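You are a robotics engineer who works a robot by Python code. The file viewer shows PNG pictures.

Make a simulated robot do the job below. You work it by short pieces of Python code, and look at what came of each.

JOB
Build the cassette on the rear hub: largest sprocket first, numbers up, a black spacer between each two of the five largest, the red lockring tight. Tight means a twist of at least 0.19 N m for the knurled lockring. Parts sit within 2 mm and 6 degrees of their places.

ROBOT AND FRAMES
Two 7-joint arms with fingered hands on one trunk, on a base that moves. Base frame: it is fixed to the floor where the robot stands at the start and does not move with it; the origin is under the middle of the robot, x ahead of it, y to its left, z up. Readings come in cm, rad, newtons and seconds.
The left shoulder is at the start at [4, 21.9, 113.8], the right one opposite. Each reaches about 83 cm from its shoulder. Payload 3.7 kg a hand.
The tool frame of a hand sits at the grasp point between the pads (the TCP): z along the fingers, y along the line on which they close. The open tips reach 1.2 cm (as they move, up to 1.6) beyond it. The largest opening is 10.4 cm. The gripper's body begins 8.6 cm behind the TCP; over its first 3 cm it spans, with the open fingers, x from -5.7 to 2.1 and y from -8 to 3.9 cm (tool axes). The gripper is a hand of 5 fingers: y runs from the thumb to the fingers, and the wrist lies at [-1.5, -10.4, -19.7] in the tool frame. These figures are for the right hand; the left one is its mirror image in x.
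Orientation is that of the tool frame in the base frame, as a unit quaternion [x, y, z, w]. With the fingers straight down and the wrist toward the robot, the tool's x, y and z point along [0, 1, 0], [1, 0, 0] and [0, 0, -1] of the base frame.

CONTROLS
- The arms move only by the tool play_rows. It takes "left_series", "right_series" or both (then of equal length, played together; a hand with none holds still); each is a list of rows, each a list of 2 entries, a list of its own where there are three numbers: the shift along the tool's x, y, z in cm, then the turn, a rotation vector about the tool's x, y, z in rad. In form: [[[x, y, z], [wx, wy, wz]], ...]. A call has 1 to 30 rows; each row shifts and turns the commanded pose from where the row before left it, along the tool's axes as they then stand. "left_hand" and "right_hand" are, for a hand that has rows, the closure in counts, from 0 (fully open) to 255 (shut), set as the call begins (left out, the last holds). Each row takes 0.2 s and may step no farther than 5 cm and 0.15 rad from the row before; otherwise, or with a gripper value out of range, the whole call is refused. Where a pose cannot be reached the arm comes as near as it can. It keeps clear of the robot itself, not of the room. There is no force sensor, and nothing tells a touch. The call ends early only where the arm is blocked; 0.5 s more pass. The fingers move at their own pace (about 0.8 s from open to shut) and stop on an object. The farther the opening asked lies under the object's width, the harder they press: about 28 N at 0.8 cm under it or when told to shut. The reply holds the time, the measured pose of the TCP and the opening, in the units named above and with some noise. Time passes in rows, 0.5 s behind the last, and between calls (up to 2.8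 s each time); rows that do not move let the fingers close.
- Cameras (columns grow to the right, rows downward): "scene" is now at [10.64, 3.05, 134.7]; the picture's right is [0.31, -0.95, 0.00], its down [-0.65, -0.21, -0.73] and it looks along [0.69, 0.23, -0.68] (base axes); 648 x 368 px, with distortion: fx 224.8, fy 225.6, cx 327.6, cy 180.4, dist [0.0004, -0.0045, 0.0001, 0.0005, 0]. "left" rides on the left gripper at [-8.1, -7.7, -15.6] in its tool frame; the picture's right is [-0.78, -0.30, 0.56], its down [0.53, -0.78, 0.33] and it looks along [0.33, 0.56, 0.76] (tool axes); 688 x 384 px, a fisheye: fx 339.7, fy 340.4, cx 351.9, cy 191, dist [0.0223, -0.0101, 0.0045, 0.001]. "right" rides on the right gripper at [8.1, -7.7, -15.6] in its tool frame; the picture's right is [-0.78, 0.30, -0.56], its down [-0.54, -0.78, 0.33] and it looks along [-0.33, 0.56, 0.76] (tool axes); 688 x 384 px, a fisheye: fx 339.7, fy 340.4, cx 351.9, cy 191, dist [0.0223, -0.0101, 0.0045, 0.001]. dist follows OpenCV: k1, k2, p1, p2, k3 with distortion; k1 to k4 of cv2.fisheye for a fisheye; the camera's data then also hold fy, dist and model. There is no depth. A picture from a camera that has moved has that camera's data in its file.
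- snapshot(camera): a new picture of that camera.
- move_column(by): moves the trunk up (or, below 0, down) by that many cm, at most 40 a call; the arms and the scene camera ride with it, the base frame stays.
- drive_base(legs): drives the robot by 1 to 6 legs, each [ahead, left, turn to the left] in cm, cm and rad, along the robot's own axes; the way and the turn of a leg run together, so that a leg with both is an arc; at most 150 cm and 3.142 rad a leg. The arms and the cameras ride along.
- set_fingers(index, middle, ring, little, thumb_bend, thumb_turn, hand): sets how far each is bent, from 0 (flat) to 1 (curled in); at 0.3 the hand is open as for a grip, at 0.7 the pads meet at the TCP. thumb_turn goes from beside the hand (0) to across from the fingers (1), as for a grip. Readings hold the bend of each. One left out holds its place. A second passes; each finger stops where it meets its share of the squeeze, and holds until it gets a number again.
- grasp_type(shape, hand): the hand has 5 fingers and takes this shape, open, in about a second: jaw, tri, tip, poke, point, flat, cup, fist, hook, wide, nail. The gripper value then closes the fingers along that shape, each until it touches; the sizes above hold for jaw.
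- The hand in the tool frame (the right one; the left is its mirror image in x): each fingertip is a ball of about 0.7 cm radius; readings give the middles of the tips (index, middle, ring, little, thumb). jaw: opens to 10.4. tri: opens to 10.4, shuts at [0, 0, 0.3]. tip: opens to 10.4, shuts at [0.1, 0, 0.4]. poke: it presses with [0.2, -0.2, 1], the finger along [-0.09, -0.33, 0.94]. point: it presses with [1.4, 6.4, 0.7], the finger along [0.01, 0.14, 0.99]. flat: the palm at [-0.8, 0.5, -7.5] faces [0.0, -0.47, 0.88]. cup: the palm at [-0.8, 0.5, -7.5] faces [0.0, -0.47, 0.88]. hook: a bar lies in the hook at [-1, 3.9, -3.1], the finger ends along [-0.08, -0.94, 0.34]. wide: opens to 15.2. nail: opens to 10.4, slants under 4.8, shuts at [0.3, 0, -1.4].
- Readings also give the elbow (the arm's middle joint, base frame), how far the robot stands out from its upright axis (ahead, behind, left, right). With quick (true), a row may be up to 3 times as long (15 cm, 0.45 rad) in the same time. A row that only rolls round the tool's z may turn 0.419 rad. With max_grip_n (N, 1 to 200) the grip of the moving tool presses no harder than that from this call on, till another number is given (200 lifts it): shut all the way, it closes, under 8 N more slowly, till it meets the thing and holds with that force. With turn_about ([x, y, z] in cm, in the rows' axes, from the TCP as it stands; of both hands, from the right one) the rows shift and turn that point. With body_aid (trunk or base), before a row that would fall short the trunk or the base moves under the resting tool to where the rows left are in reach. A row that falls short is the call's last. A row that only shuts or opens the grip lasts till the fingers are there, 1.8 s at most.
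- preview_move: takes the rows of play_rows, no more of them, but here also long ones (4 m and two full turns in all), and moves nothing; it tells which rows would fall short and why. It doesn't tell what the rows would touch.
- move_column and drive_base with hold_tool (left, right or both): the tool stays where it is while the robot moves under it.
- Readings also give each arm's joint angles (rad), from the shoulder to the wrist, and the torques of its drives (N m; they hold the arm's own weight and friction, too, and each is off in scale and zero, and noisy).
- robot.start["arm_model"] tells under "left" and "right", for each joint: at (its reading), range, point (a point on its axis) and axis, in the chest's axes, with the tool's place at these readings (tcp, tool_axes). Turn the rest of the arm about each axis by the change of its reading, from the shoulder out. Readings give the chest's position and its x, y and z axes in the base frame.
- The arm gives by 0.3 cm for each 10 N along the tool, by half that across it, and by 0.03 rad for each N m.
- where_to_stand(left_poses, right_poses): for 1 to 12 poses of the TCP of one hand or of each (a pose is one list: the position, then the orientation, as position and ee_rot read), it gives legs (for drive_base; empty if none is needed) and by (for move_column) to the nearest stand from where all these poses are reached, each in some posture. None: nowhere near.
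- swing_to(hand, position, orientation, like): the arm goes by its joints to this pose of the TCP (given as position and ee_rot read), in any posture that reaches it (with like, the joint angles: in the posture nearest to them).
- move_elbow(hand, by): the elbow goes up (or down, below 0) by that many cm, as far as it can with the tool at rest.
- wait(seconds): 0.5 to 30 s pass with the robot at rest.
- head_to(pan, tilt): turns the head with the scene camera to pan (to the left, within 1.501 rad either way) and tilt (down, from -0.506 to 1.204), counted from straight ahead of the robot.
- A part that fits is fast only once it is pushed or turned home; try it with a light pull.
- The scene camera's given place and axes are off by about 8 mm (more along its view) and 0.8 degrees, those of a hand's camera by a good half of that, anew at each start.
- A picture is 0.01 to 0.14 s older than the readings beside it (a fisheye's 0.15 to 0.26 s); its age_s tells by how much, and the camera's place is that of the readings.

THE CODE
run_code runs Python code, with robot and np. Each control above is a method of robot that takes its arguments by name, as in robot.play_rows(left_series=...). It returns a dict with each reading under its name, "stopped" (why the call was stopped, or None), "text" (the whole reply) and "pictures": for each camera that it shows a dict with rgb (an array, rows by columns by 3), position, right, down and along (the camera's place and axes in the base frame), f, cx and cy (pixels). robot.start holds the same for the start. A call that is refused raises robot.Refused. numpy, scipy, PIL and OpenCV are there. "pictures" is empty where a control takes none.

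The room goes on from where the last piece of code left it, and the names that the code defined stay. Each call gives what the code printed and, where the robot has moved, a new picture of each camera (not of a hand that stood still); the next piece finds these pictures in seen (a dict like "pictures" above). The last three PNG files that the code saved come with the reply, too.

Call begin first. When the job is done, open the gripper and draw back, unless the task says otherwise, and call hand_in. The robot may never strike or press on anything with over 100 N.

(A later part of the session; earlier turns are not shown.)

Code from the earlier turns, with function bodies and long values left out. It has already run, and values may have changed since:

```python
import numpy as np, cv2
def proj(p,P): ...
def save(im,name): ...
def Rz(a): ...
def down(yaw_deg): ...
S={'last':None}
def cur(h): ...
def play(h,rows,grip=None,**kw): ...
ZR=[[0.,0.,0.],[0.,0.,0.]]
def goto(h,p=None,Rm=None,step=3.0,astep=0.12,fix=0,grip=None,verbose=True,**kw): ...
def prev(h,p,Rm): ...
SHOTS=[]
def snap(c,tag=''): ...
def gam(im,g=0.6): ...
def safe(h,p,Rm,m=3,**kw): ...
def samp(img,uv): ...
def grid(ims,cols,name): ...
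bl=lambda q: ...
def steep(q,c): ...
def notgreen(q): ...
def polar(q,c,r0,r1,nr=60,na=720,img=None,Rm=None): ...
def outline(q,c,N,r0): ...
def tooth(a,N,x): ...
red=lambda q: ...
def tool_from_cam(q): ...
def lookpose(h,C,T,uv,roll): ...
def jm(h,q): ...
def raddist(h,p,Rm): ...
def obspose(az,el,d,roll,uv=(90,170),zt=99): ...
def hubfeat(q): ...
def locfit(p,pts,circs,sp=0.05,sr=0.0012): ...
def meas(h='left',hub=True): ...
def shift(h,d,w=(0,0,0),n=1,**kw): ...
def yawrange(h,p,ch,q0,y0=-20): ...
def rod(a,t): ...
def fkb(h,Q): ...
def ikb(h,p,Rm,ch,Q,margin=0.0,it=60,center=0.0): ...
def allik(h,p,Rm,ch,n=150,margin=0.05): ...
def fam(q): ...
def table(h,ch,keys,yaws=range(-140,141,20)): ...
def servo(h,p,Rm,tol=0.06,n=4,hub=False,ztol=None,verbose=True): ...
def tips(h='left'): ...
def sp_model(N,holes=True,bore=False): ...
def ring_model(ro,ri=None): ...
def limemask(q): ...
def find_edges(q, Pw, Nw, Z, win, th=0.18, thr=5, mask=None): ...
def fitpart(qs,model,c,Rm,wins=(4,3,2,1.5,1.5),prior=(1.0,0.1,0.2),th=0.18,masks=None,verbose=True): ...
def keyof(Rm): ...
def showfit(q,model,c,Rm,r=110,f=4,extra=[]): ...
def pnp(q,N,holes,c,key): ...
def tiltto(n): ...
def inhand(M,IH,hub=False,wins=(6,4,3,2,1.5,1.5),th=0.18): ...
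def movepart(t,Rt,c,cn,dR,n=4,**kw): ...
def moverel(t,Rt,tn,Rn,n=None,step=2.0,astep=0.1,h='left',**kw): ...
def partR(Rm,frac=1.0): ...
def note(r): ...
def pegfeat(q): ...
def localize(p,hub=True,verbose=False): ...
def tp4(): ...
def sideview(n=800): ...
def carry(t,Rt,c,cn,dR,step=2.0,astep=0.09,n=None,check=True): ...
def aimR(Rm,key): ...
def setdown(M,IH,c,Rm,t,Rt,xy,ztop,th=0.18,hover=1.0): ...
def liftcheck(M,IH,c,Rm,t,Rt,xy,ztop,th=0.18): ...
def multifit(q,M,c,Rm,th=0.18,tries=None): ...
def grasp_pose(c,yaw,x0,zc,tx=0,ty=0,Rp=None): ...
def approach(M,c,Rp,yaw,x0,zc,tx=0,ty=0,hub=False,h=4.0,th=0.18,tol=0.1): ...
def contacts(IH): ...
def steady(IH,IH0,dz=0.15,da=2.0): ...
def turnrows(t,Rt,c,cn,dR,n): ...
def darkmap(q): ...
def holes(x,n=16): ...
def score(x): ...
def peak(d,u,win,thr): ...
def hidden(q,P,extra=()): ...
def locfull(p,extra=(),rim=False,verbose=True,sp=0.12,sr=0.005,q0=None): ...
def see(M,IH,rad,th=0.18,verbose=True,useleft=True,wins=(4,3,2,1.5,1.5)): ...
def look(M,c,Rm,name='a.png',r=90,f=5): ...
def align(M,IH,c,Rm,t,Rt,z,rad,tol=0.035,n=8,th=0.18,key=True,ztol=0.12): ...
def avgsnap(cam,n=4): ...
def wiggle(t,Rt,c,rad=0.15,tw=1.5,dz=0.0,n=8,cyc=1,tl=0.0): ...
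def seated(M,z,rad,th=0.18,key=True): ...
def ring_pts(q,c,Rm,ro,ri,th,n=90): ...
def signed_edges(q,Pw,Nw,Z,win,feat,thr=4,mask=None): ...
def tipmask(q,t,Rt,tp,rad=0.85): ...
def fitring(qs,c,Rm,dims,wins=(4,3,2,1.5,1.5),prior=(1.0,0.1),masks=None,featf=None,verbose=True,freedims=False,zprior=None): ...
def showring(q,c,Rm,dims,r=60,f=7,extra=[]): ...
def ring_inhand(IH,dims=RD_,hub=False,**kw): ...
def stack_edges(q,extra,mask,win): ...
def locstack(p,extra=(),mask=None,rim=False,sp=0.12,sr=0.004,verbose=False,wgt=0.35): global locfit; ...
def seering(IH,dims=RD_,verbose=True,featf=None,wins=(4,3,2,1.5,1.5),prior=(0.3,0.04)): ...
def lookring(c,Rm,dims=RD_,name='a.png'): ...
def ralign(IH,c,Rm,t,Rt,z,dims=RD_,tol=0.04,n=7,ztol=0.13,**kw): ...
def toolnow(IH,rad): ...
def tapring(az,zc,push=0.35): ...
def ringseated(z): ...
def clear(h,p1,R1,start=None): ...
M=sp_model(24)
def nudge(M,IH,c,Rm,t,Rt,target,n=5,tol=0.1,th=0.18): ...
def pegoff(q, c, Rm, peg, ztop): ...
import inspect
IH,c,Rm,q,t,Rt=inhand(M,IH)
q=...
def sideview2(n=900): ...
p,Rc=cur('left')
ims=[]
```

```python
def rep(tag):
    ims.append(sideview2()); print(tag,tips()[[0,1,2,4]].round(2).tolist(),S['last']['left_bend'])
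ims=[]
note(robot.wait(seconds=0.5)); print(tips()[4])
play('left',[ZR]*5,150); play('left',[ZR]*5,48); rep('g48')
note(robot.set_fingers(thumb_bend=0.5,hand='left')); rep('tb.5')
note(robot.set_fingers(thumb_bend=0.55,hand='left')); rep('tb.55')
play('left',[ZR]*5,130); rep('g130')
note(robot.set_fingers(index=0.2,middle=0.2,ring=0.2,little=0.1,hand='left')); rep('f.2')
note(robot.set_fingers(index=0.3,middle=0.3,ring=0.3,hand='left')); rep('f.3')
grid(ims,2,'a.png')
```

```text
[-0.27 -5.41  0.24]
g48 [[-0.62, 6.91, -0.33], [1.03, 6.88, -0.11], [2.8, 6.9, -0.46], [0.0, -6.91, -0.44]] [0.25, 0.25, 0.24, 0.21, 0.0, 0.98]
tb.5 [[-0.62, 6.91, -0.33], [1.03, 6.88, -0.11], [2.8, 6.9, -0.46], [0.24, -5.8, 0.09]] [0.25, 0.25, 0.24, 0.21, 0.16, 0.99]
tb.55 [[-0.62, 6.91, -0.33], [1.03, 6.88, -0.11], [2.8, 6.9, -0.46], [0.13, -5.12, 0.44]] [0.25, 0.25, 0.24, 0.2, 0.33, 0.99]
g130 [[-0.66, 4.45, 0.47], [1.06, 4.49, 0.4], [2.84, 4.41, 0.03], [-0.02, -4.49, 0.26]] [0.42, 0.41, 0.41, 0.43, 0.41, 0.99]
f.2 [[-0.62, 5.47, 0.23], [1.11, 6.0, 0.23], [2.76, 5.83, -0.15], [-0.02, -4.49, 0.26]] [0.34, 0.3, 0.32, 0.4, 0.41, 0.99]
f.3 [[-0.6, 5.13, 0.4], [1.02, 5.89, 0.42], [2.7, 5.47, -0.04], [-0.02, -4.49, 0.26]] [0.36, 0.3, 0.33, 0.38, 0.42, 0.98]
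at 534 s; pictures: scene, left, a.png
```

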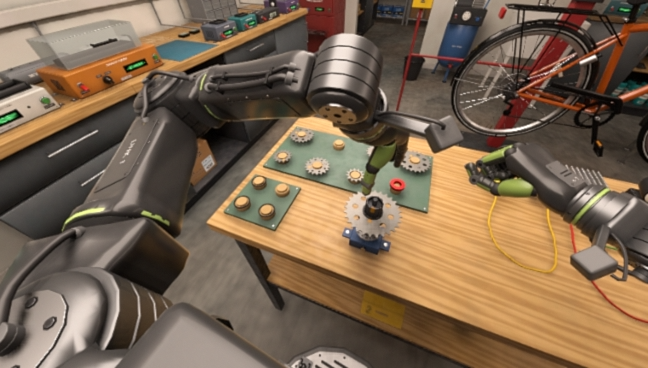

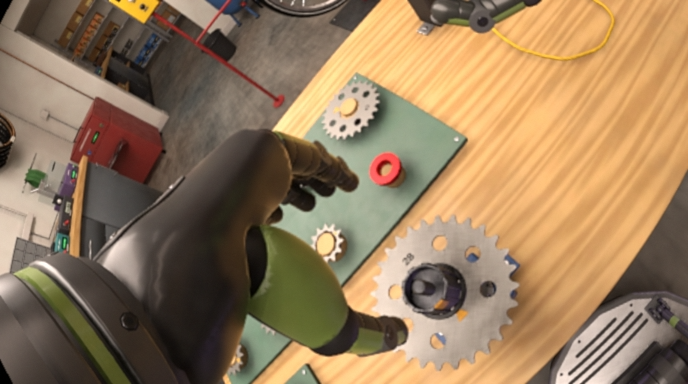

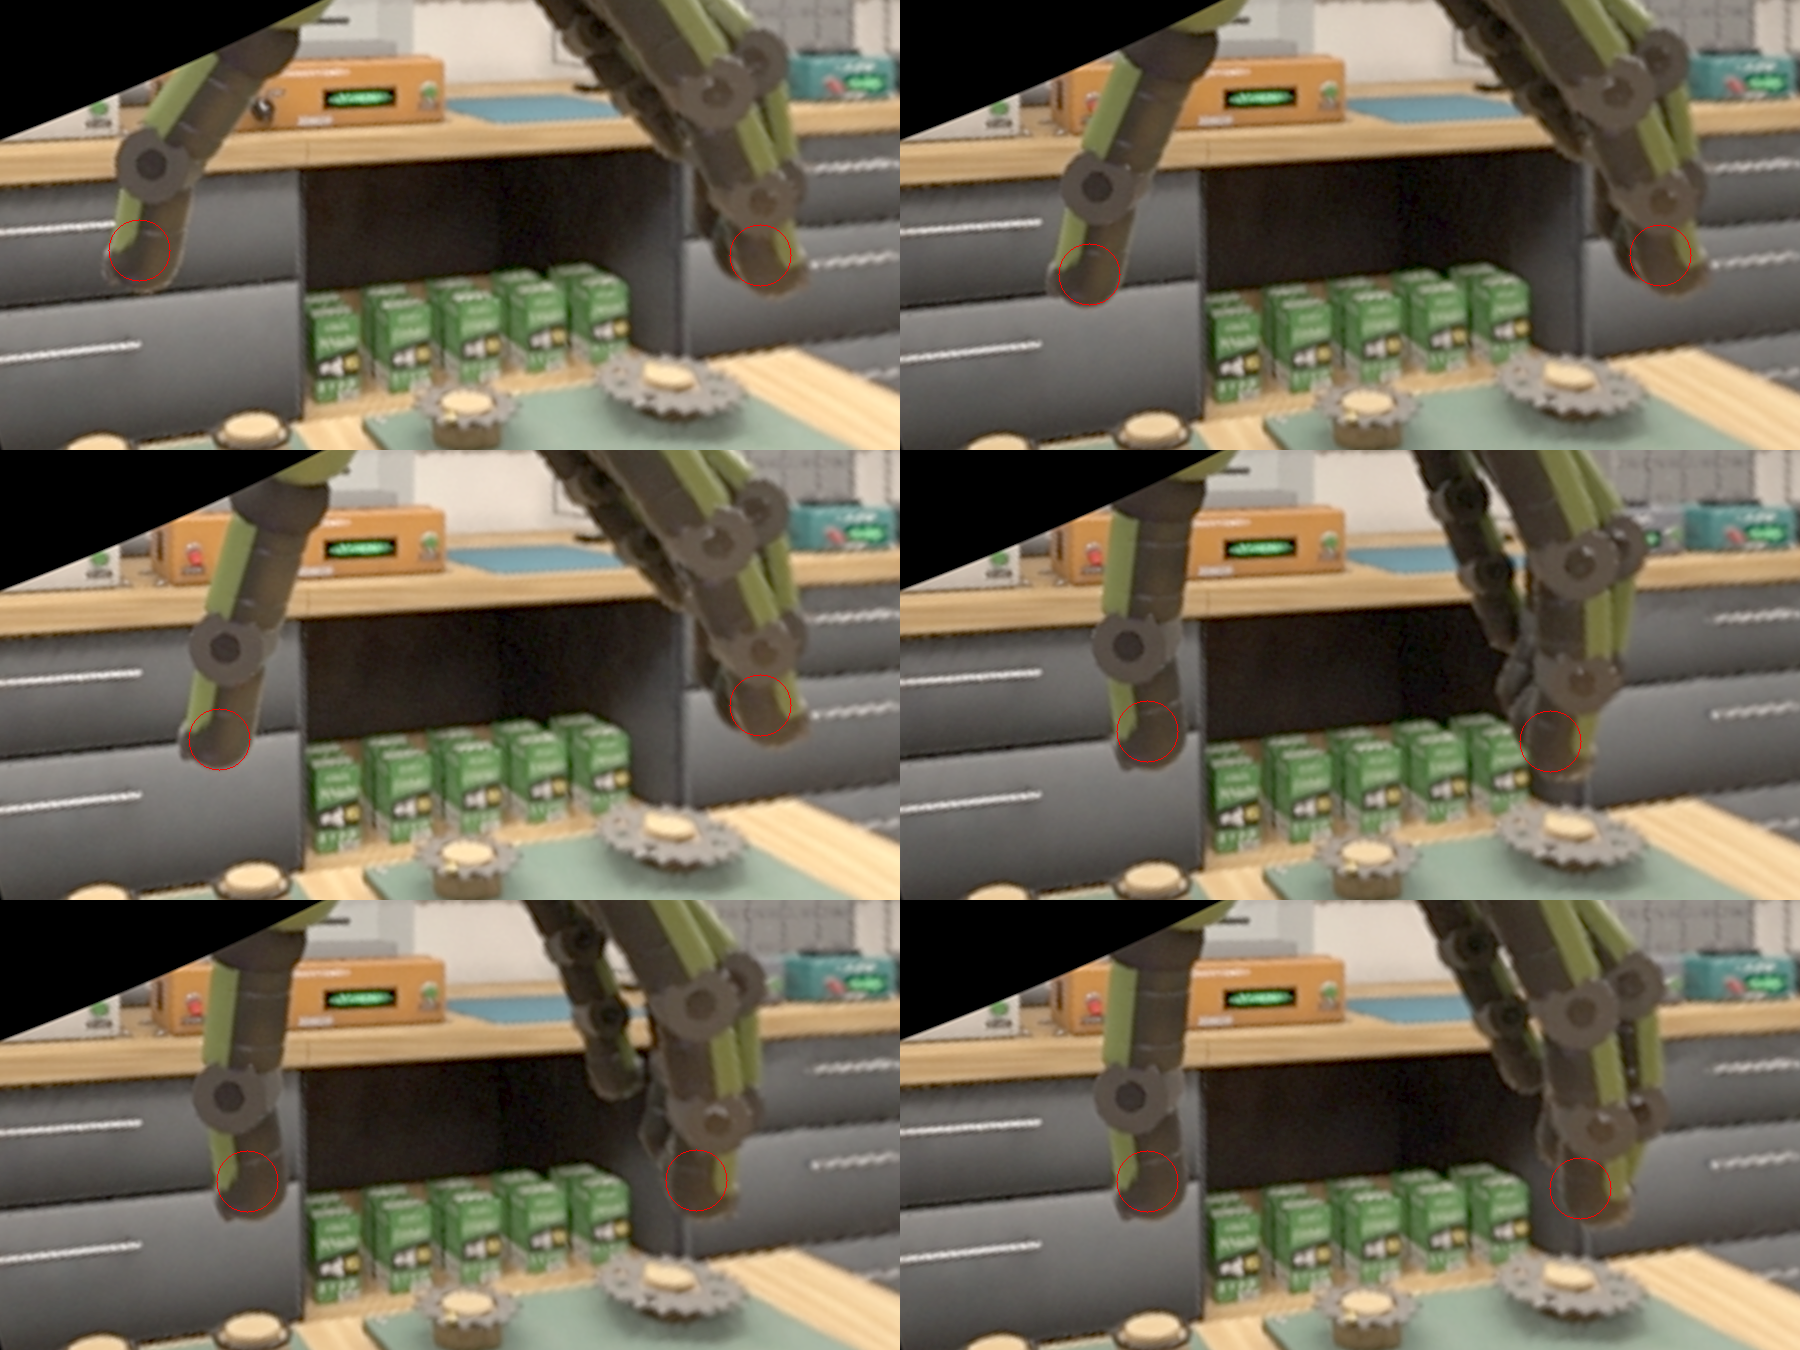

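```python
ims=[]
note(robot.set_fingers(index=0.15,middle=0.15,ring=0.15,little=0.1,hand='left')); print(tips()[:,1].round(2))
note(robot.wait(seconds=2)); rep('f.15 6N')
play('left',[ZR],None,max_grip_n=30); print(tips()[:,1].round(2))
note(robot.set_fingers(index=0.22,middle=0.22,ring=0.22,little=0.1,hand='left')); print(tips()[:,1].round(2))
note(robot.wait(seconds=1));rep('f.22 30N')
play('left',[ZR],None,max_grip_n=6); print(tips()[:,1].round(2))
note(robot.set_fingers(index=0.27,middle=0.27,ring=0.27,hand='left')); rep('f.27')
note(robot.set_fingers(index=0.32,middle=0.32,ring=0.32,hand='left')); rep('f.32')
grid(ims,2,'a.png')
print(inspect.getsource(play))
```

```text
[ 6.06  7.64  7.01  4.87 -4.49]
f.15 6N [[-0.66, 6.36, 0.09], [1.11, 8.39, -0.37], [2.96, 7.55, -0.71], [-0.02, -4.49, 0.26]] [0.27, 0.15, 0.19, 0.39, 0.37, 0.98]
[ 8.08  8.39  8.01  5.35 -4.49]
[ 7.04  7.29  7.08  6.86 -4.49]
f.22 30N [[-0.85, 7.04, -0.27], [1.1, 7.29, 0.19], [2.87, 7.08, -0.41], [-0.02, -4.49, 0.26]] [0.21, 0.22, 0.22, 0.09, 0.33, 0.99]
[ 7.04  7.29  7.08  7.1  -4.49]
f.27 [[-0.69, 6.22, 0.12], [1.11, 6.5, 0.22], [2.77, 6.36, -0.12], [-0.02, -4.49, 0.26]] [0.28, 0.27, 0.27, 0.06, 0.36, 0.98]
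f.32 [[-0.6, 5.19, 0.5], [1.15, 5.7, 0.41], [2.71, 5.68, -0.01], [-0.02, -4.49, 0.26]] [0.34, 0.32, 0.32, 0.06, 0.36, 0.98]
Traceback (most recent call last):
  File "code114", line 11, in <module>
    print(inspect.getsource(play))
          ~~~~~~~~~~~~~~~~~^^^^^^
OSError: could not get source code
at 543 s; pictures: scene, a.png
```

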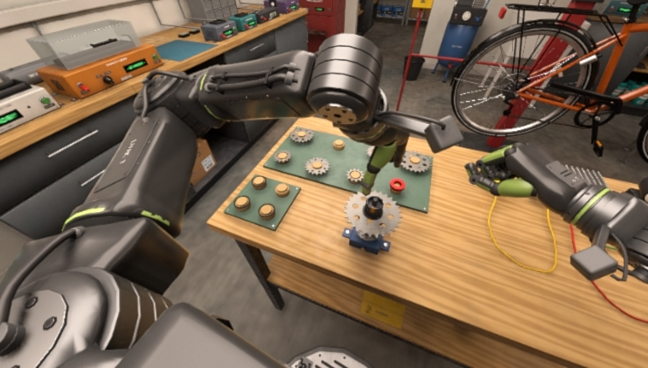

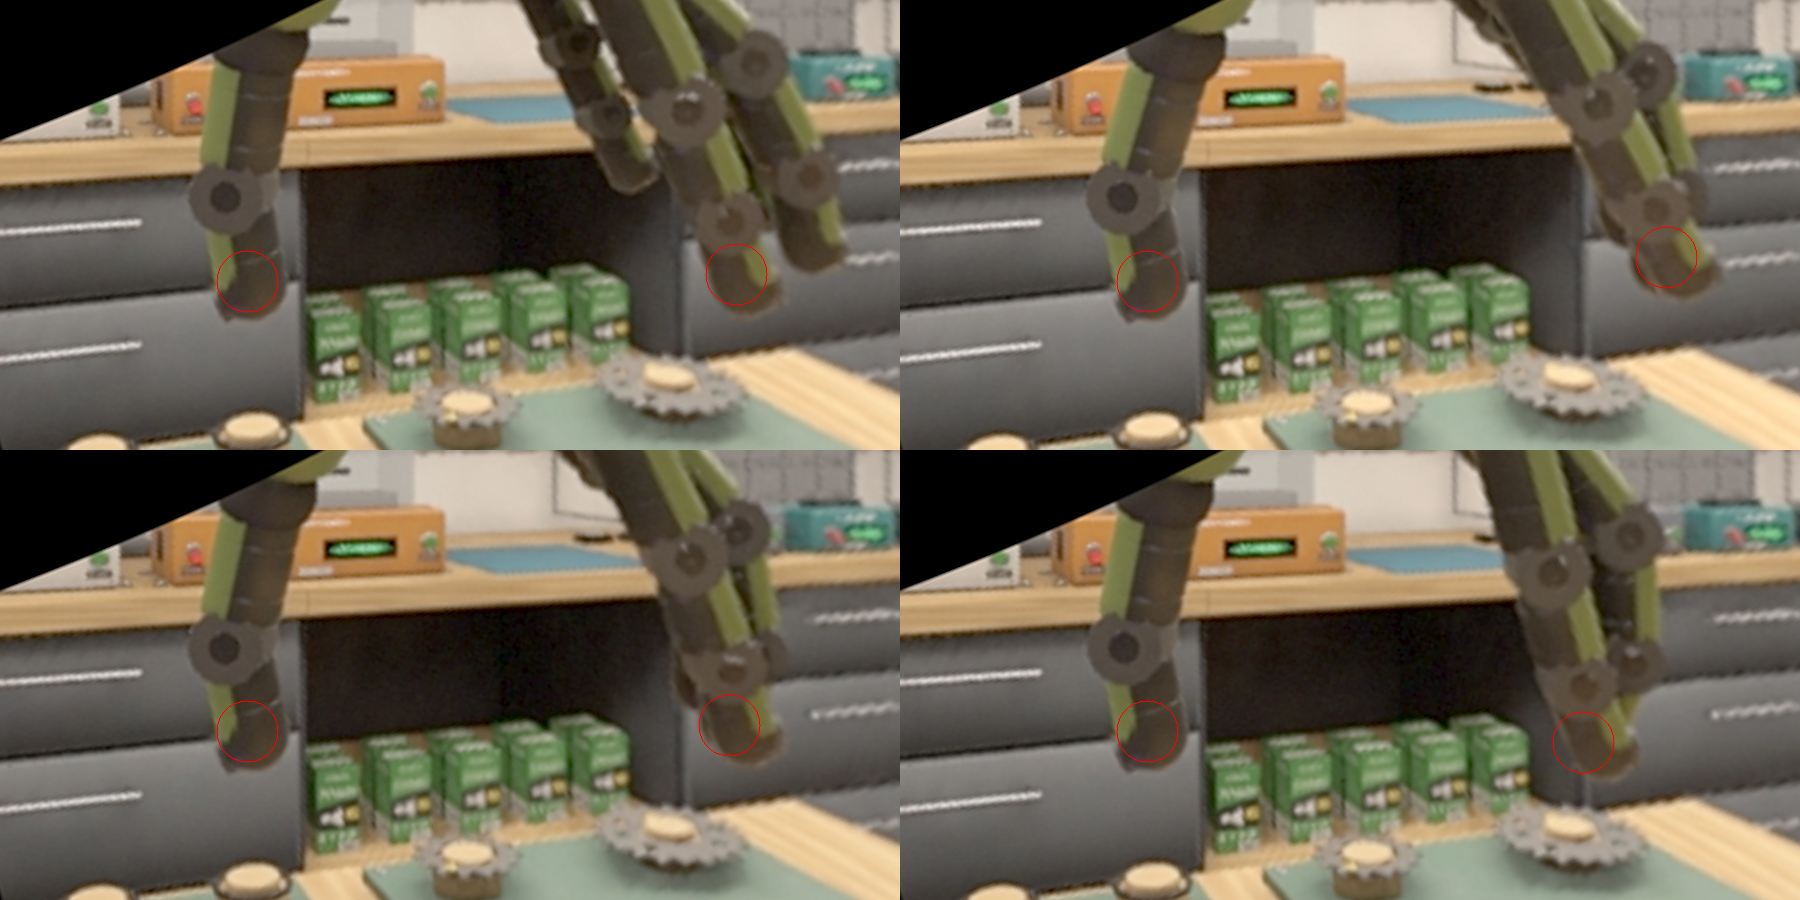

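```python
print(len(SHOTS), list(SHOTS[-1]['read'].keys()))
last=None
for p in SHOTS:
    if p['cam']!='left': continue
    r=p['read']; T=np.array(r['left_fingertips'])
    if r['time']>200 and 10.0<(T[1,1]-T[4,1])<12.6 and r['time']<420:
        s=(p['id'],round(r['time'],1),np.round(r['left_position'],1).tolist(),T[[0,1,2,4],1].round(2).tolist(),r['left_bend'][4])
        if last is None or r['time']-last>2.5: print(*s); last=r['time']
```

```text
368 ['stopped', 'clock', 'left_position', 'left_ee_rot', 'left_width', 'left_shape', 'left_bend', 'left_fingertips', 'left_joint angles', 'left_joint torques', 'left_elbow', 'right_position', 'right_ee_rot', 'right_width', 'right_shape', 'right_bend', 'right_fingertips', 'right_joint angles', 'right_joint torques', 'right_elbow', 'trunk travel left (down, up)', 'robot x, y, heading', 'stands out', 'chest position', 'chest axes', 'head pan, tilt']
Traceback (most recent call last):
  File "code115", line 6, in <module>
    if r['time']>200 and 10.0<(T[1,1]-T[4,1])<12.6 and r['time']<420:
       ~^^^^^^^^
KeyError: 'time'
at 543 s; pictures: none, as the robot has not moved
```

```python
last=None
for p in SHOTS:
    if p['cam']!='left': continue
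    r=p['read']; T=np.array(r['left_fingertips'])
    if r['clock']>150 and 10.0<(T[1,1]-T[4,1])<12.6 and r['clock']<480:
        s=(p['id'],round(r['clock'],1),np.round(r['left_position'],1).tolist(),T[[0,1,2,4],1].round(2).tolist(),r['left_bend'][4])
        if last is None or r['clock']-last>2.5: print(*s); last=r['clock']
```

```text
67 199.0 [79.5, 36.5, 87.3] [6.28, 6.09, 5.89, -6.38] 0.38
73 211.3 [57.1, 19.9, 108.0] [5.84, 5.82, 6.04, -5.94] 0.33
85 226.8 [77.7, 34.3, 87.0] [6.22, 5.96, 5.73, -6.39] 0.38
88 230.5 [77.6, 34.2, 87.6] [6.08, 5.96, 5.77, -6.51] 0.19
90 234.1 [79.1, 36.6, 87.7] [6.03, 5.93, 5.7, -6.49] 0.19
93 238.1 [79.1, 36.1, 87.4] [6.02, 5.89, 5.78, -6.47] 0.18
94 241.1 [79.1, 36.1, 87.4] [6.02, 5.89, 5.78, -6.47] 0.18
95 244.1 [79.1, 36.1, 87.3] [5.98, 5.94, 5.69, -6.47] 0.18
97 248.3 [79.0, 36.0, 87.8] [5.0, 6.17, 5.58, -6.28] 0.22
100 251.3 [78.8, 36.3, 87.2] [6.77, 6.21, 5.62, -6.22] 0.38
106 265.1 [80.0, 35.8, 87.0] [6.2, 6.25, 6.17, -6.31] 0.36
108 268.9 [80.1, 36.0, 87.1] [6.26, 6.22, 6.17, -6.18] 0.35
109 271.9 [80.1, 36.0, 87.3] [6.19, 6.22, 6.08, -6.23] 0.35
110 274.9 [80.1, 36.1, 87.2] [6.19, 6.22, 6.12, -6.28] 0.35
116 292.3 [55.9, 19.9, 106.6] [4.79, 4.82, 4.71, -7.08] 0.0
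118 296.1 [55.9, 19.9, 106.6] [4.13, 4.56, 4.32, -6.72] 0.01
148 347.3 [79.9, 36.6, 88.4] [5.84, 5.31, 5.31, -6.48] 0.14
151 351.4 [79.9, 36.5, 87.6] [5.84, 5.31, 5.31, -6.57] 0.36
160 367.8 [78.6, 36.0, 87.9] [6.17, 6.11, 5.94, -6.01] 0.38
163 370.8 [79.5, 35.9, 88.1] [5.32, 5.92, 5.65, -5.72] 0.38
182 391.3 [79.4, 36.7, 87.2] [6.39, 6.24, 6.04, -6.32] 0.2
185 394.8 [79.7, 36.9, 87.3] [6.53, 6.16, 6.01, -6.43] 0.18
187 398.6 [79.7, 36.6, 87.6] [6.53, 6.16, 6.01, -6.43] 0.18
188 401.6 [79.7, 36.6, 87.6] [6.53, 6.16, 6.01, -6.43] 0.18
189 406.6 [79.0, 36.3, 89.2] [6.53, 6.16, 6.01, -6.43] 0.18
215 422.5 [50.1, 16.0, 99.0] [6.53, 6.29, 6.01, -6.26] 0.19
235 425.1 [50.3, 16.2, 98.5] [6.59, 6.17, 6.01, -6.24] 0.19
239 428.1 [50.3, 16.3, 98.6] [6.46, 6.17, 5.92, -6.4] 0.17
247 431.0 [50.2, 15.9, 96.6] [6.24, 6.17, 5.92, -6.42] 0.18
at 543 s; pictures: none, as the robot has not moved
```

```python
ims=[]
play('left',[ZR]*4,150,max_grip_n=30); play('left',[ZR]*5,50); rep('g50')
note(robot.set_fingers(thumb_bend=0.45,hand='left')); rep('tb.45')
note(robot.set_fingers(thumb_bend=0.38,hand='left')); rep('tb.38')
play('left',[ZR],None,max_grip_n=6)
note(robot.set_fingers(index=0.28,middle=0.28,ring=0.28,thumb_bend=0.42,hand='left')); rep('closing')
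grid(ims,2,'a.png')
```

```text
g50 [[-0.57, 6.8, -0.21], [1.17, 6.87, -0.02], [2.69, 6.87, -0.47], [0.06, -6.79, -0.38]] [0.26, 0.25, 0.24, 0.25, 0.0, 0.98]
tb.45 [[-0.57, 6.8, -0.21], [1.17, 6.87, -0.02], [2.69, 6.87, -0.47], [-0.24, -4.67, 0.3]] [0.26, 0.25, 0.24, 0.2, 0.33, 0.97]
tb.38 [[-0.57, 6.8, -0.21], [1.17, 6.87, -0.02], [2.69, 6.87, -0.47], [-0.21, -5.06, 0.33]] [0.26, 0.25, 0.24, 0.2, 0.33, 0.97]
closing [[-0.56, 6.17, -0.05], [1.04, 6.22, 0.18], [2.8, 6.29, -0.15], [-0.09, -5.76, 0.03]] [0.3, 0.29, 0.28, 0.2, 0.37, 0.97]
at 551 s; pictures: scene, left, a.png
```

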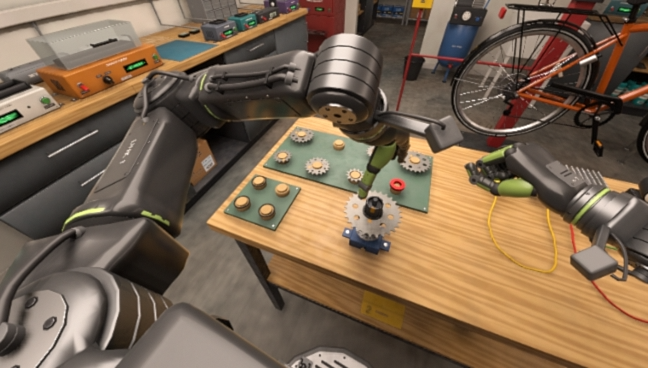

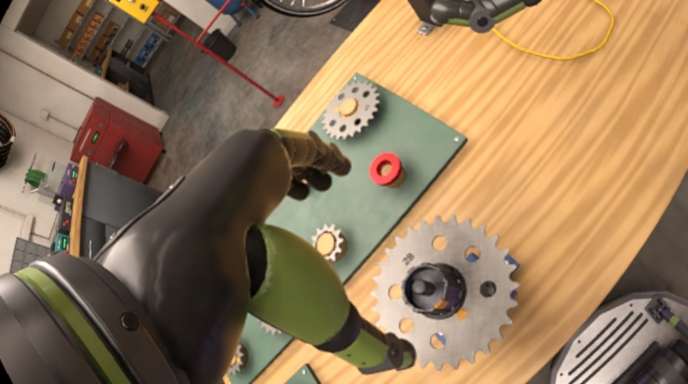

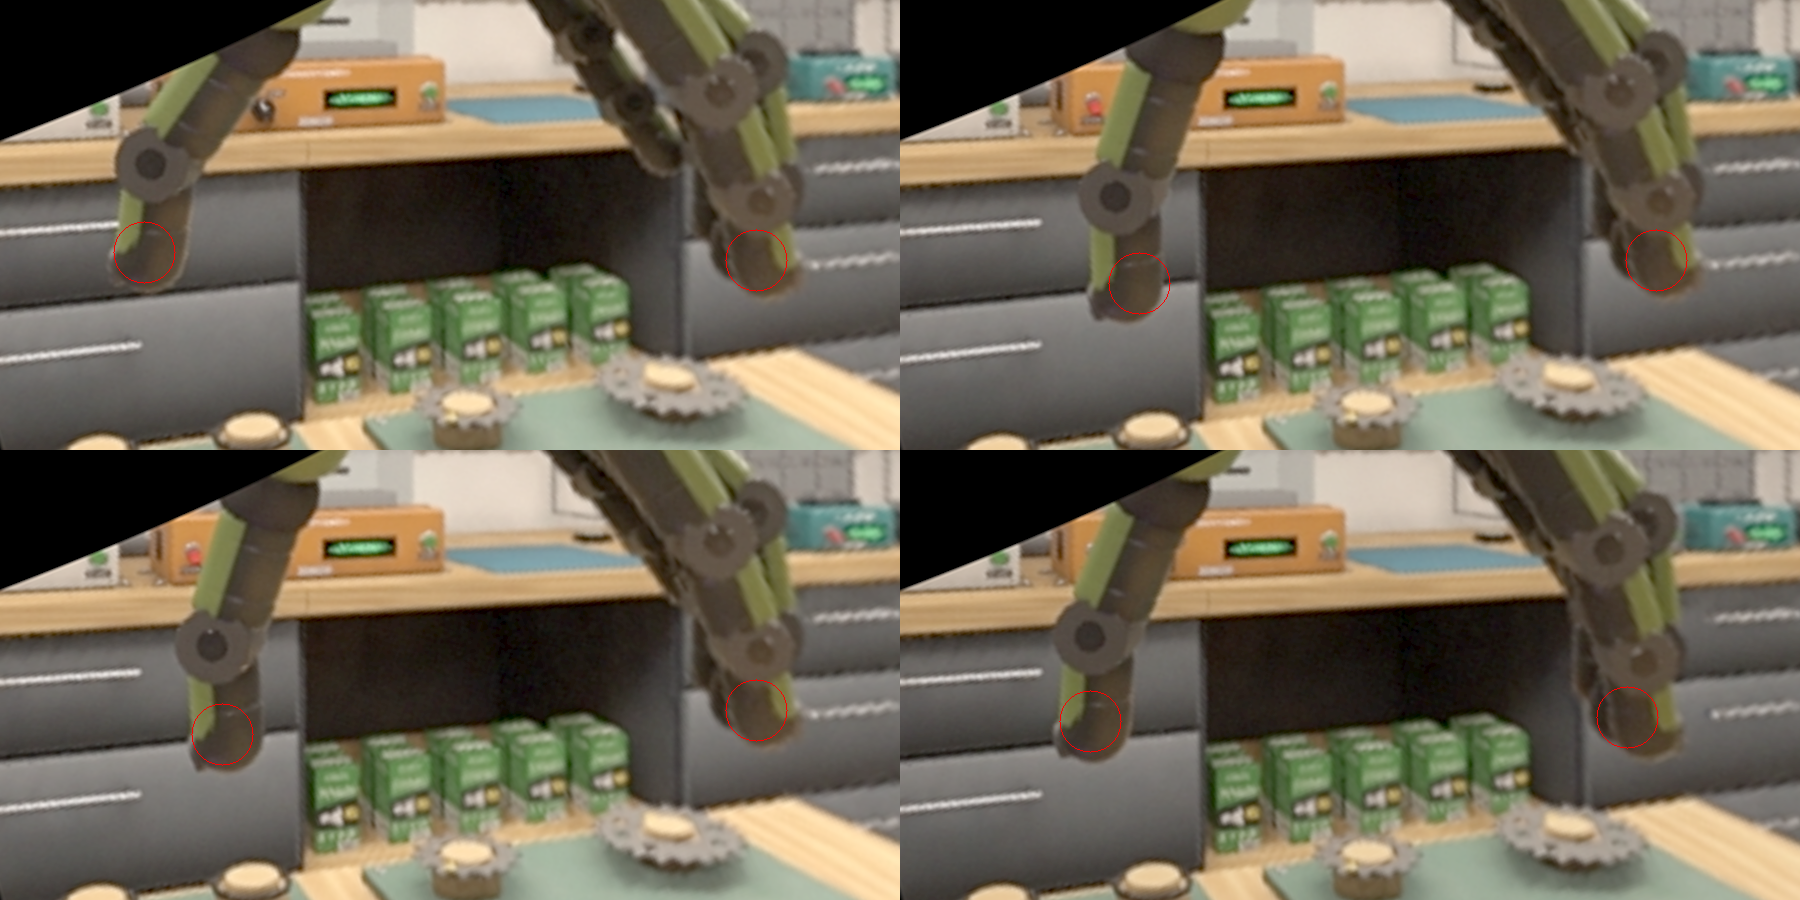

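```python
def approach2(M,c,Rp,yaw,off,tx=0,ty=0,hub=False,h=4.0,th=0.18,tol=0.1):
    _,Rg=grasp_pose(c,yaw,0,0,tx,ty,Rp); tp=np.array(c)-Rg@np.array(off); up_=-Rg[:,2]
    tx_=prev('left',tp,Rg)
    if not tx_.startswith('every row'): raise RuntimeError(tx_)
    goto('left',tp+up_*h,Rg,step=2.5,verbose=False)
    t,Rt,q=servo('left',tp+up_*h,Rg,0.2,hub=hub,verbose=False)
    c1,R1=np.array(c),Rp
    for hh in (1.6,1.6,0.5,0):
        c1,R1=fitpart([q],M,c,Rp,th=th,verbose=False,wins=(6,4,3,2,1.5))
        if np.linalg.norm(c1-c)>0.6: raise RuntimeError('part fit off %s'%(c1-c))
        tp1=tp+c1-c; e=Rg.T@(tp1+up_*hh-t)
        if np.linalg.norm(e)<0.15 and hh>1: continue
        moverel(t,Rt,tp1+up_*hh,Rg,step=0.8); (t,Rt),_,q=meas('left',hub)
    for i in range(7):
        c1,R1=fitpart([q],M,c,Rp,th=th,verbose=False,wins=(6,4,3,2,1.5)); tp1=tp+c1-c; e=Rg.T@(tp1-t)
        if np.linalg.norm(c1-c)>0.6: print('part fit off',c1-c); break
        if (np.linalg.norm(e[:2])<tol and abs(e[2])<tol*0.8) or i==6: break
        moverel(t,Rt,tp1,Rg,n=1); (t,Rt),_,q=meas('left',hub)
    IH=(Rt.T@(c1-t),Rt.T@R1); print('approach',i,'part',c1,round(keyof(R1),1),'in hand',IH[0],np.degrees(IH[1][:2,2]).round(1))
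    return IH,c1,R1,q,t,Rt
def shapeB(g=125,f=0.19):
    play('left',[ZR]*5,g,max_grip_n=30)
    note(robot.set_fingers(index=f,middle=f,ring=f,little=0.1,hand='left')); note(robot.wait(seconds=0.7))
    play('left',[ZR],None,max_grip_n=6); print('shape',tips().round(2).tolist())
p,Rc=cur('left')
goto('left',p+[0,0,2.5],Rc,verbose=False)
shapeB()
safe('left',[64,15,106],down(-25),m=1.5)
safe('left',[78,13,96],down(-42),m=2)
c=np.array([81.35,12.05,87.6]); Rm=Rz(np.radians(35.8))
IH,c,Rm,q,t,Rt=approach2(M,c,Rm,-42,[0.65,1.6,-0.57],0,-2.5); contacts(IH); print(tips().round(2).tolist())
save(showfit(q,M,c,Rm,r=150,f=3),'a.png')
```

```text
shape [[-0.75, 7.34, -0.49], [1.11, 7.67, 0.06], [2.85, 7.55, -0.51], [4.97, 6.93, -2.78], [-0.04, -4.69, 0.2]]
left at [ 63.78  14.56 106.09] err [-0.22 -0.44  0.09] [ 0.004  0.    -0.006] q [ 1.62   0.565 -1.223  1.761  1.246 -1.45   0.721] w 10.63
left at [78.11 13.31 96.26] err [0.11 0.31 0.26] [ 0.001 -0.002 -0.002] q [ 1.45   0.278 -1.215  0.963  1.353 -1.119 -0.11 ] w 10.63
approach 1 part [81.292 12.168 87.642] 35.9 in hand [ 0.671  1.577 -0.496] [-2.7  0.5]
  r [5.93 6.11 6.36 6.3 ] depth [-0.2   0.43 -0.06  0.63] bend [0.19, 0.19, 0.19, 0.11, 0.33, 1.0]
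[[-0.75, 7.34, -0.49], [1.11, 7.67, 0.06], [2.85, 7.55, -0.51], [4.85, 6.89, -2.91], [-0.04, -4.69, 0.2]]
at 564 s; pictures: scene, left, a.png
```

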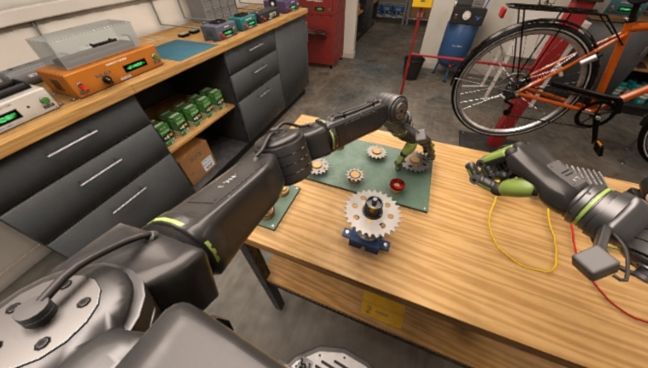

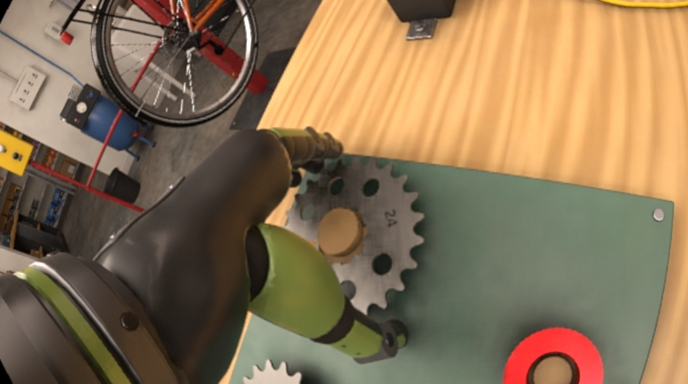

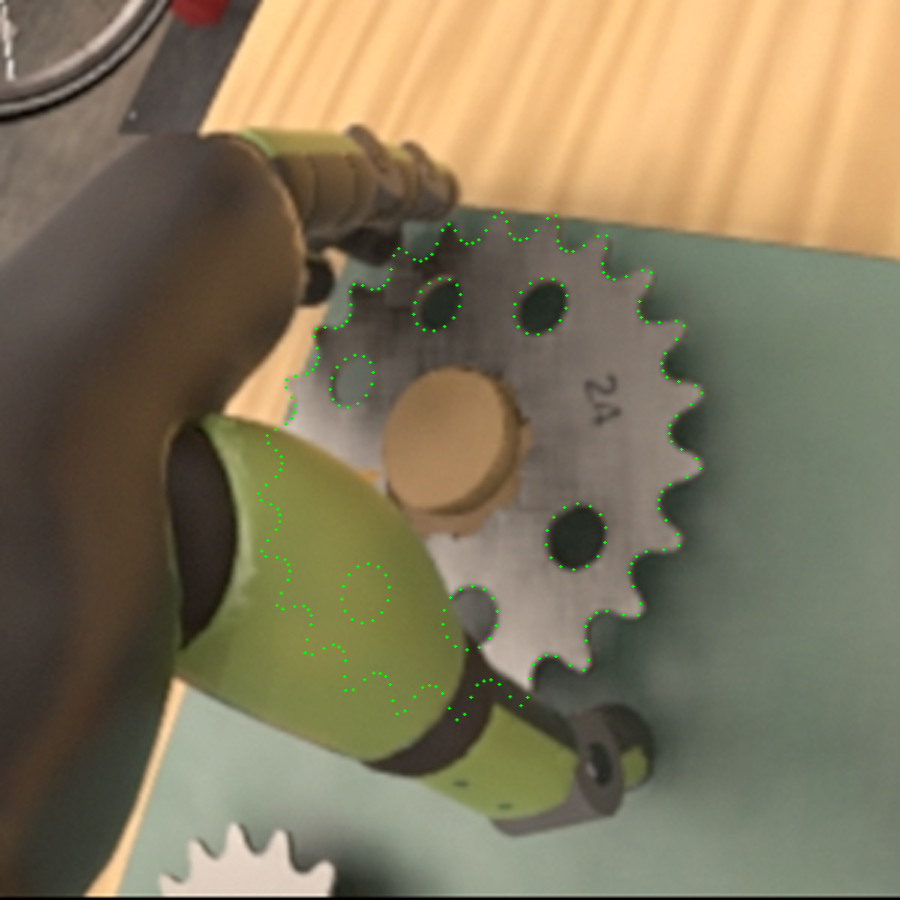

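```python
po,n=pegoff(q,c,Rm,24,87.62); pot=(Rt.T@np.r_[po,0])[:2]; print('plate-peg in tool',pot,n)
IH,c,Rm,t,Rt=nudge(M,IH,c,Rm,t,Rt,[0.65,1.08,-0.64],n=4,tol=0.09)
(t,Rt),_,q=meas('left',False); c,Rm=fitpart([q],M,t+Rt@IH[0],Rt@IH[1]); IH=(Rt.T@(c-t),Rt.T@Rm)
po,n=pegoff(q,c,Rm,24,87.62); pot=(Rt.T@np.r_[po,0])[:2]; print('plate-peg in tool',pot,n, IH[0]); contacts(IH)
note(robot.set_fingers(index=0.42,middle=0.42,ring=0.42,hand='left'))
for i in range(3):
    note(robot.wait(seconds=0.8)); IH,c,Rm,q,t,Rt=inhand(M,IH); contacts(IH); print(tips()[[0,1,2,4],1])
po,n=pegoff(q,c,Rm,24,87.62); pot=(Rt.T@np.r_[po,0])[:2]; print('plate-peg in tool',pot,n)
save(showfit(q,M,c,Rm,r=150,f=3),'a.png')
```

```text
plate-peg in tool [ 0.054 -0.189] 70
  nudge [ 0.715  0.995 -0.55 ] [81.269 12.167 87.639]
  nudge [ 0.737  1.017 -0.598] [81.279 12.193 87.647]
fit c [81.275 12.196 87.645] tilt [ 0.22 -0.11] key 35.9 inl [(138, 166)] sd [0.013 0.004 0.02 ] [0.19 0.12 0.06]
plate-peg in tool [ 0.052 -0.198] 58 [ 0.735  1.014 -0.598]
  r [6.5  6.67 6.87 5.75] depth [-0.1   0.53  0.03  0.72] bend [0.19, 0.19, 0.19, 0.11, 0.33, 1.0]
fit c [81.32  12.199 87.684] tilt [ 0.37 -1.92] key 34.35 inl [(126, 161)] sd [0.013 0.004 0.02 ] [0.2  0.12 0.07]
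  in hand [ 0.792  0.873 -0.621] tilt [-3.73  2.01] w 9.7
  r [5.83 5.46 5.56 5.61] depth [0.36 0.79 0.6  0.87] bend [0.25, 0.28, 0.3, 0.11, 0.37, 0.98]
[ 6.47  6.29  6.05 -4.71]
fit c [81.305 12.199 87.632] tilt [ 0.3  -0.76] key 34.58 inl [(122, 157)] sd [0.013 0.004 0.019] [0.18 0.12 0.07]
  in hand [ 0.77   0.915 -0.594] tilt [-2.94  1.1 ] w 9.73
  r [5.77 5.41 5.52 5.66] depth [0.45 0.85 0.63 0.77] bend [0.25, 0.28, 0.3, 0.11, 0.37, 0.98]
[ 6.47  6.29  6.05 -4.71]
fit c [81.299 12.209 87.655] tilt [ 0.36 -0.73] key 34.75 inl [(124, 163)] sd [0.013 0.004 0.018] [0.18 0.12 0.07]
  in hand [ 0.751  0.905 -0.592] tilt [-2.83  1.17] w 9.73
  r [5.77 5.42 5.54 5.65] depth [0.44 0.79 0.62 0.78] bend [0.25, 0.27, 0.29, 0.11, 0.37, 0.98]
[ 6.47  6.3   6.05 -4.71]
plate-peg in tool [ 0.095 -0.205] 58
at 569 s; pictures: scene, left, a.png
```

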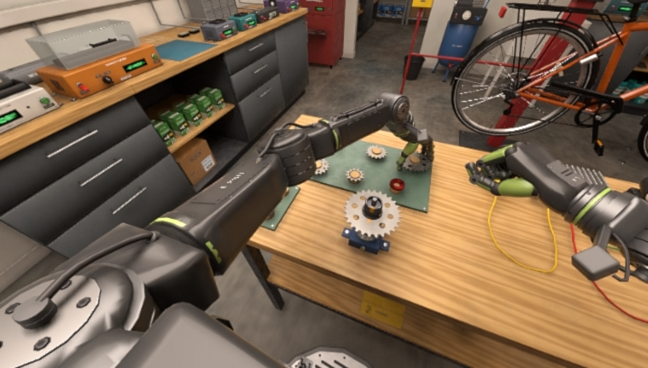

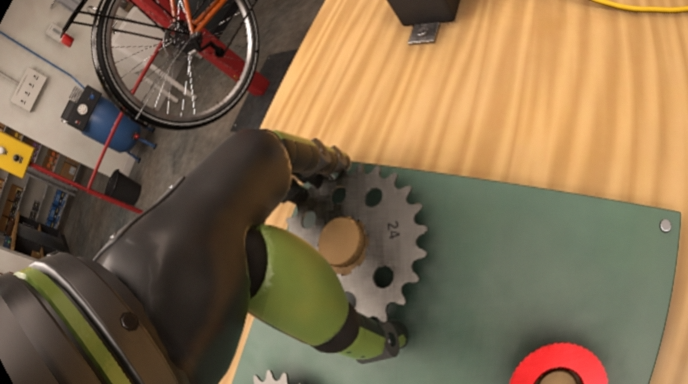

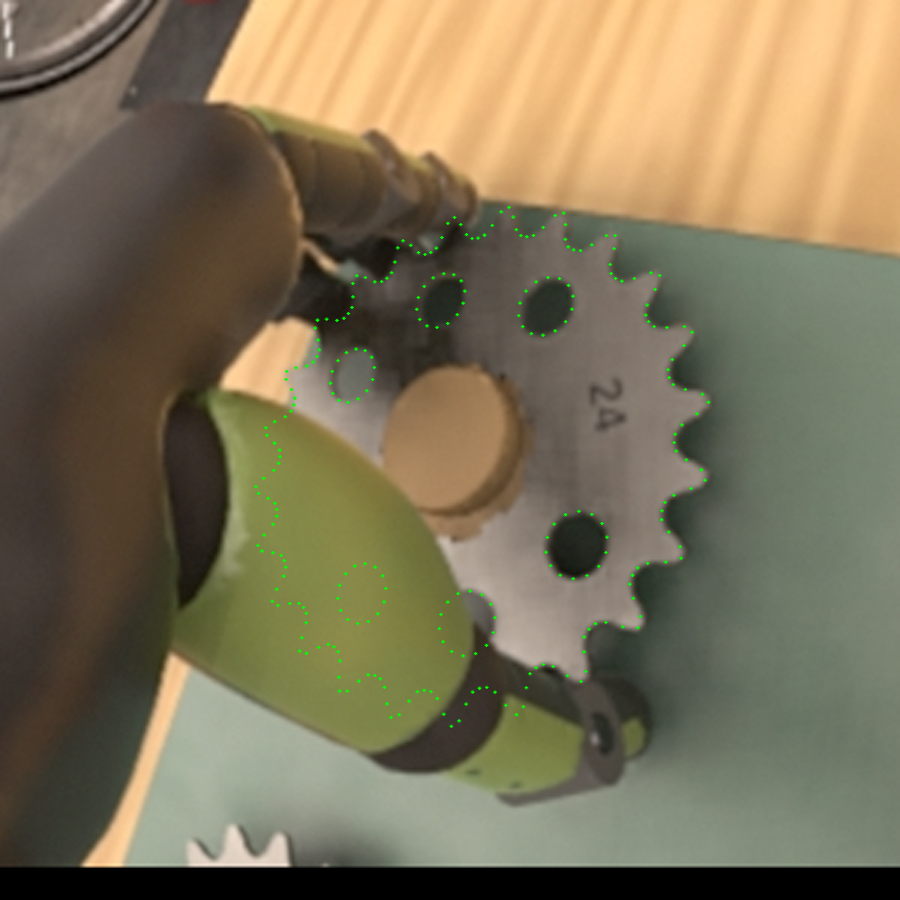

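```python
def centre_on_peg(M,IH,c,Rm,q,t,Rt,N,ztop=87.62,n=5,tol=0.11,th=0.18):
    for i in range(n+1):
        po,k=pegoff(q,c,Rm,N,ztop); pot=(Rt.T@np.r_[po,0])[:2]; print('plate-peg in tool',pot,k,'tips',tips()[[0,1,2,4],1])
        if np.linalg.norm(po)<tol or i==n or k<20: break
        shift('left',np.r_[-po*0.9,0],n=1); note(robot.wait(seconds=0.5))
        IH,c,Rm,q,t,Rt=inhand(M,IH,th=th); contacts(IH)
    return IH,c,Rm,q,t,Rt
IH,c,Rm,q,t,Rt=centre_on_peg(M,IH,c,Rm,q,t,Rt,24)
save(showfit(q,M,c,Rm,r=150,f=3),'a.png')
```

```text
plate-peg in tool [ 0.095 -0.205] 58 tips [ 6.47  6.3   6.05 -4.71]
fit c [81.287 12.22  87.679] tilt [ 0.63 -0.6 ] key 34.83 inl [(118, 162)] sd [0.013 0.004 0.019] [0.19 0.12 0.07]
  in hand [ 0.782  0.875 -0.617] tilt [-2.68  1.32] w 9.73
  r [5.81 5.45 5.56 5.62] depth [0.46 0.79 0.62 0.82] bend [0.25, 0.27, 0.29, 0.11, 0.37, 0.98]
plate-peg in tool [ 0.07  -0.202] 55 tips [ 6.47  6.3   6.05 -4.71]
fit c [81.293 12.174 87.646] tilt [0.24 0.06] key 34.77 inl [(116, 157)] sd [0.016 0.004 0.023] [0.19 0.14 0.07]
  in hand [ 0.817  0.774 -0.564] tilt [-2.08  0.48] w 9.79
  r [5.82 5.58 5.56 5.69] depth [0.35 0.83 0.57 0.84] bend [0.26, 0.27, 0.3, 0.11, 0.37, 0.98]
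plate-peg in tool [ 0.037 -0.209] 50 tips [ 6.41  6.34  5.99 -4.87]
fit c [81.285 12.121 87.639] tilt [ 0.08 -0.09] key 35.15 inl [(123, 162)] sd [0.014 0.004 0.022] [0.2  0.15 0.06]
  in hand [ 0.819  0.666 -0.568] tilt [-2.31  0.31] w 9.76
  r [5.93 5.58 5.52 5.67] depth [0.4  0.85 0.67 0.75] bend [0.26, 0.27, 0.31, 0.11, 0.38, 0.98]
plate-peg in tool [ 0.013 -0.171] 47 tips [ 6.4   6.24  5.79 -4.94]
fit c [81.39  12.024 87.626] tilt [ 0.42 -0.17] key 35.14 inl [(126, 167)] sd [0.014 0.004 0.021] [0.19 0.14 0.06]
  in hand [ 0.781  0.631 -0.564] tilt [-2.2   0.43] w 9.83
  r [5.95 5.58 5.56 5.63] depth [0.39 0.81 0.66 0.77] bend [0.26, 0.28, 0.31, 0.11, 0.39, 0.98]
plate-peg in tool [-0.01  -0.027] 51 tips [ 6.4   6.2   5.79 -4.94]
at 574 s; pictures: scene, left, a.png
```

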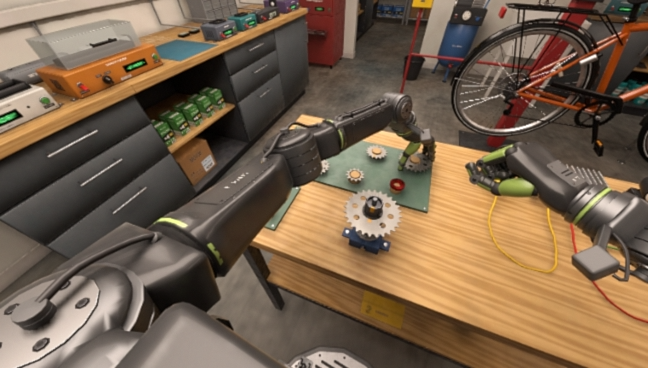

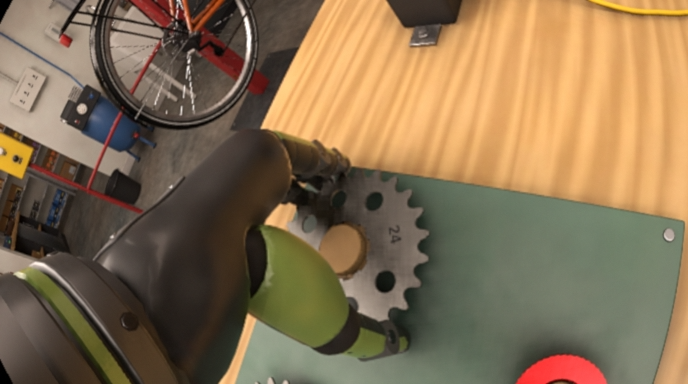

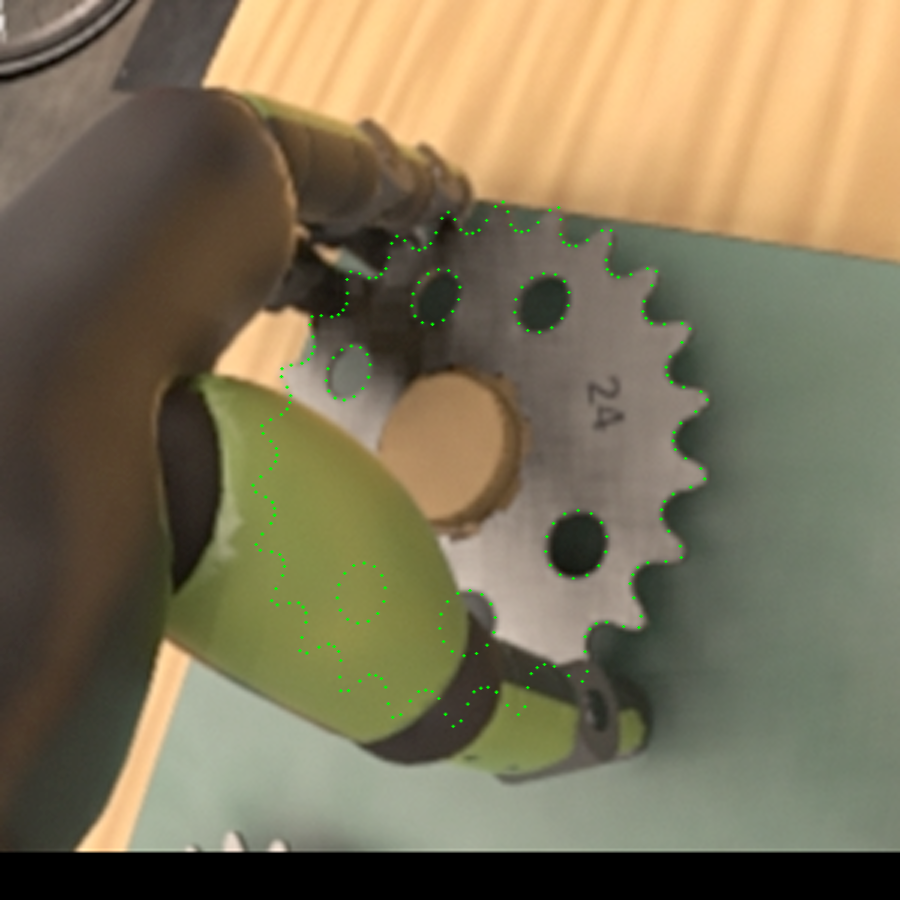

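```python
IH0=IH
carry(t,Rt,c,c+[0,0,0.3],np.eye(3),n=2); IH,c,Rm,q,t,Rt=inhand(M,IH); contacts(IH); ok=steady(IH,IH0)
for i in range(3):
    if not ok: break
    note(robot.wait(seconds=1.0)); IH,c,Rm,q,t,Rt=inhand(M,IH); contacts(IH); ok=steady(IH,IH0,da=2.5)
if not ok: shift('left',[0,0,-0.3],n=1); IH,c,Rm,q,t,Rt=inhand(M,IH); contacts(IH)
save(showfit(q,M,c,Rm,r=150,f=3),'a.png')
```

```text
fit c [81.407 12.031 87.588] tilt [ 0.26 -0.13] key 35.29 inl [(128, 166)] sd [0.013 0.004 0.02 ] [0.19 0.13 0.06]
  in hand [ 0.793  0.669 -0.501] tilt [-2.35  0.09] w 9.81
  r [5.92 5.54 5.52 5.67] depth [0.35 0.79 0.63 0.67] bend [0.26, 0.28, 0.31, 0.11, 0.39, 0.98]
  drift 0.075 0.41 OK
fit c [81.395 12.035 87.669] tilt [-0.67 -2.02] key 35.23 inl [(126, 158)] sd [0.012 0.004 0.019] [0.2  0.13 0.06]
  in hand [ 0.765  0.671 -0.462] tilt [-4.36  0.68] w 9.71
  r [5.82 5.55 5.53 5.66] depth [0.33 0.7  0.61 0.66] bend [0.28, 0.28, 0.31, 0.11, 0.39, 0.98]
  drift 0.111 2.18 OK
fit c [81.399 12.022 87.677] tilt [-0.69 -1.98] key 35.21 inl [(127, 156)] sd [0.013 0.004 0.019] [0.2  0.12 0.06]
  in hand [ 0.768  0.674 -0.464] tilt [-4.35  0.65] w 9.71
  r [5.81 5.54 5.52 5.67] depth [0.33 0.71 0.61 0.66] bend [0.28, 0.28, 0.31, 0.11, 0.39, 0.98]
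  drift 0.11 2.17 OK
fit c [81.402 12.025 87.666] tilt [-0.66 -2.01] key 35.22 inl [(126, 161)] sd [0.013 0.004 0.02 ] [0.2  0.13 0.06]
  in hand [ 0.77   0.677 -0.456] tilt [-4.35  0.69] w 9.71
  r [5.81 5.54 5.52 5.67] depth [0.32 0.69 0.6  0.65] bend [0.28, 0.28, 0.31, 0.11, 0.39, 0.98]
  drift 0.118 2.17 OK
at 577 s; pictures: scene, a.png
```

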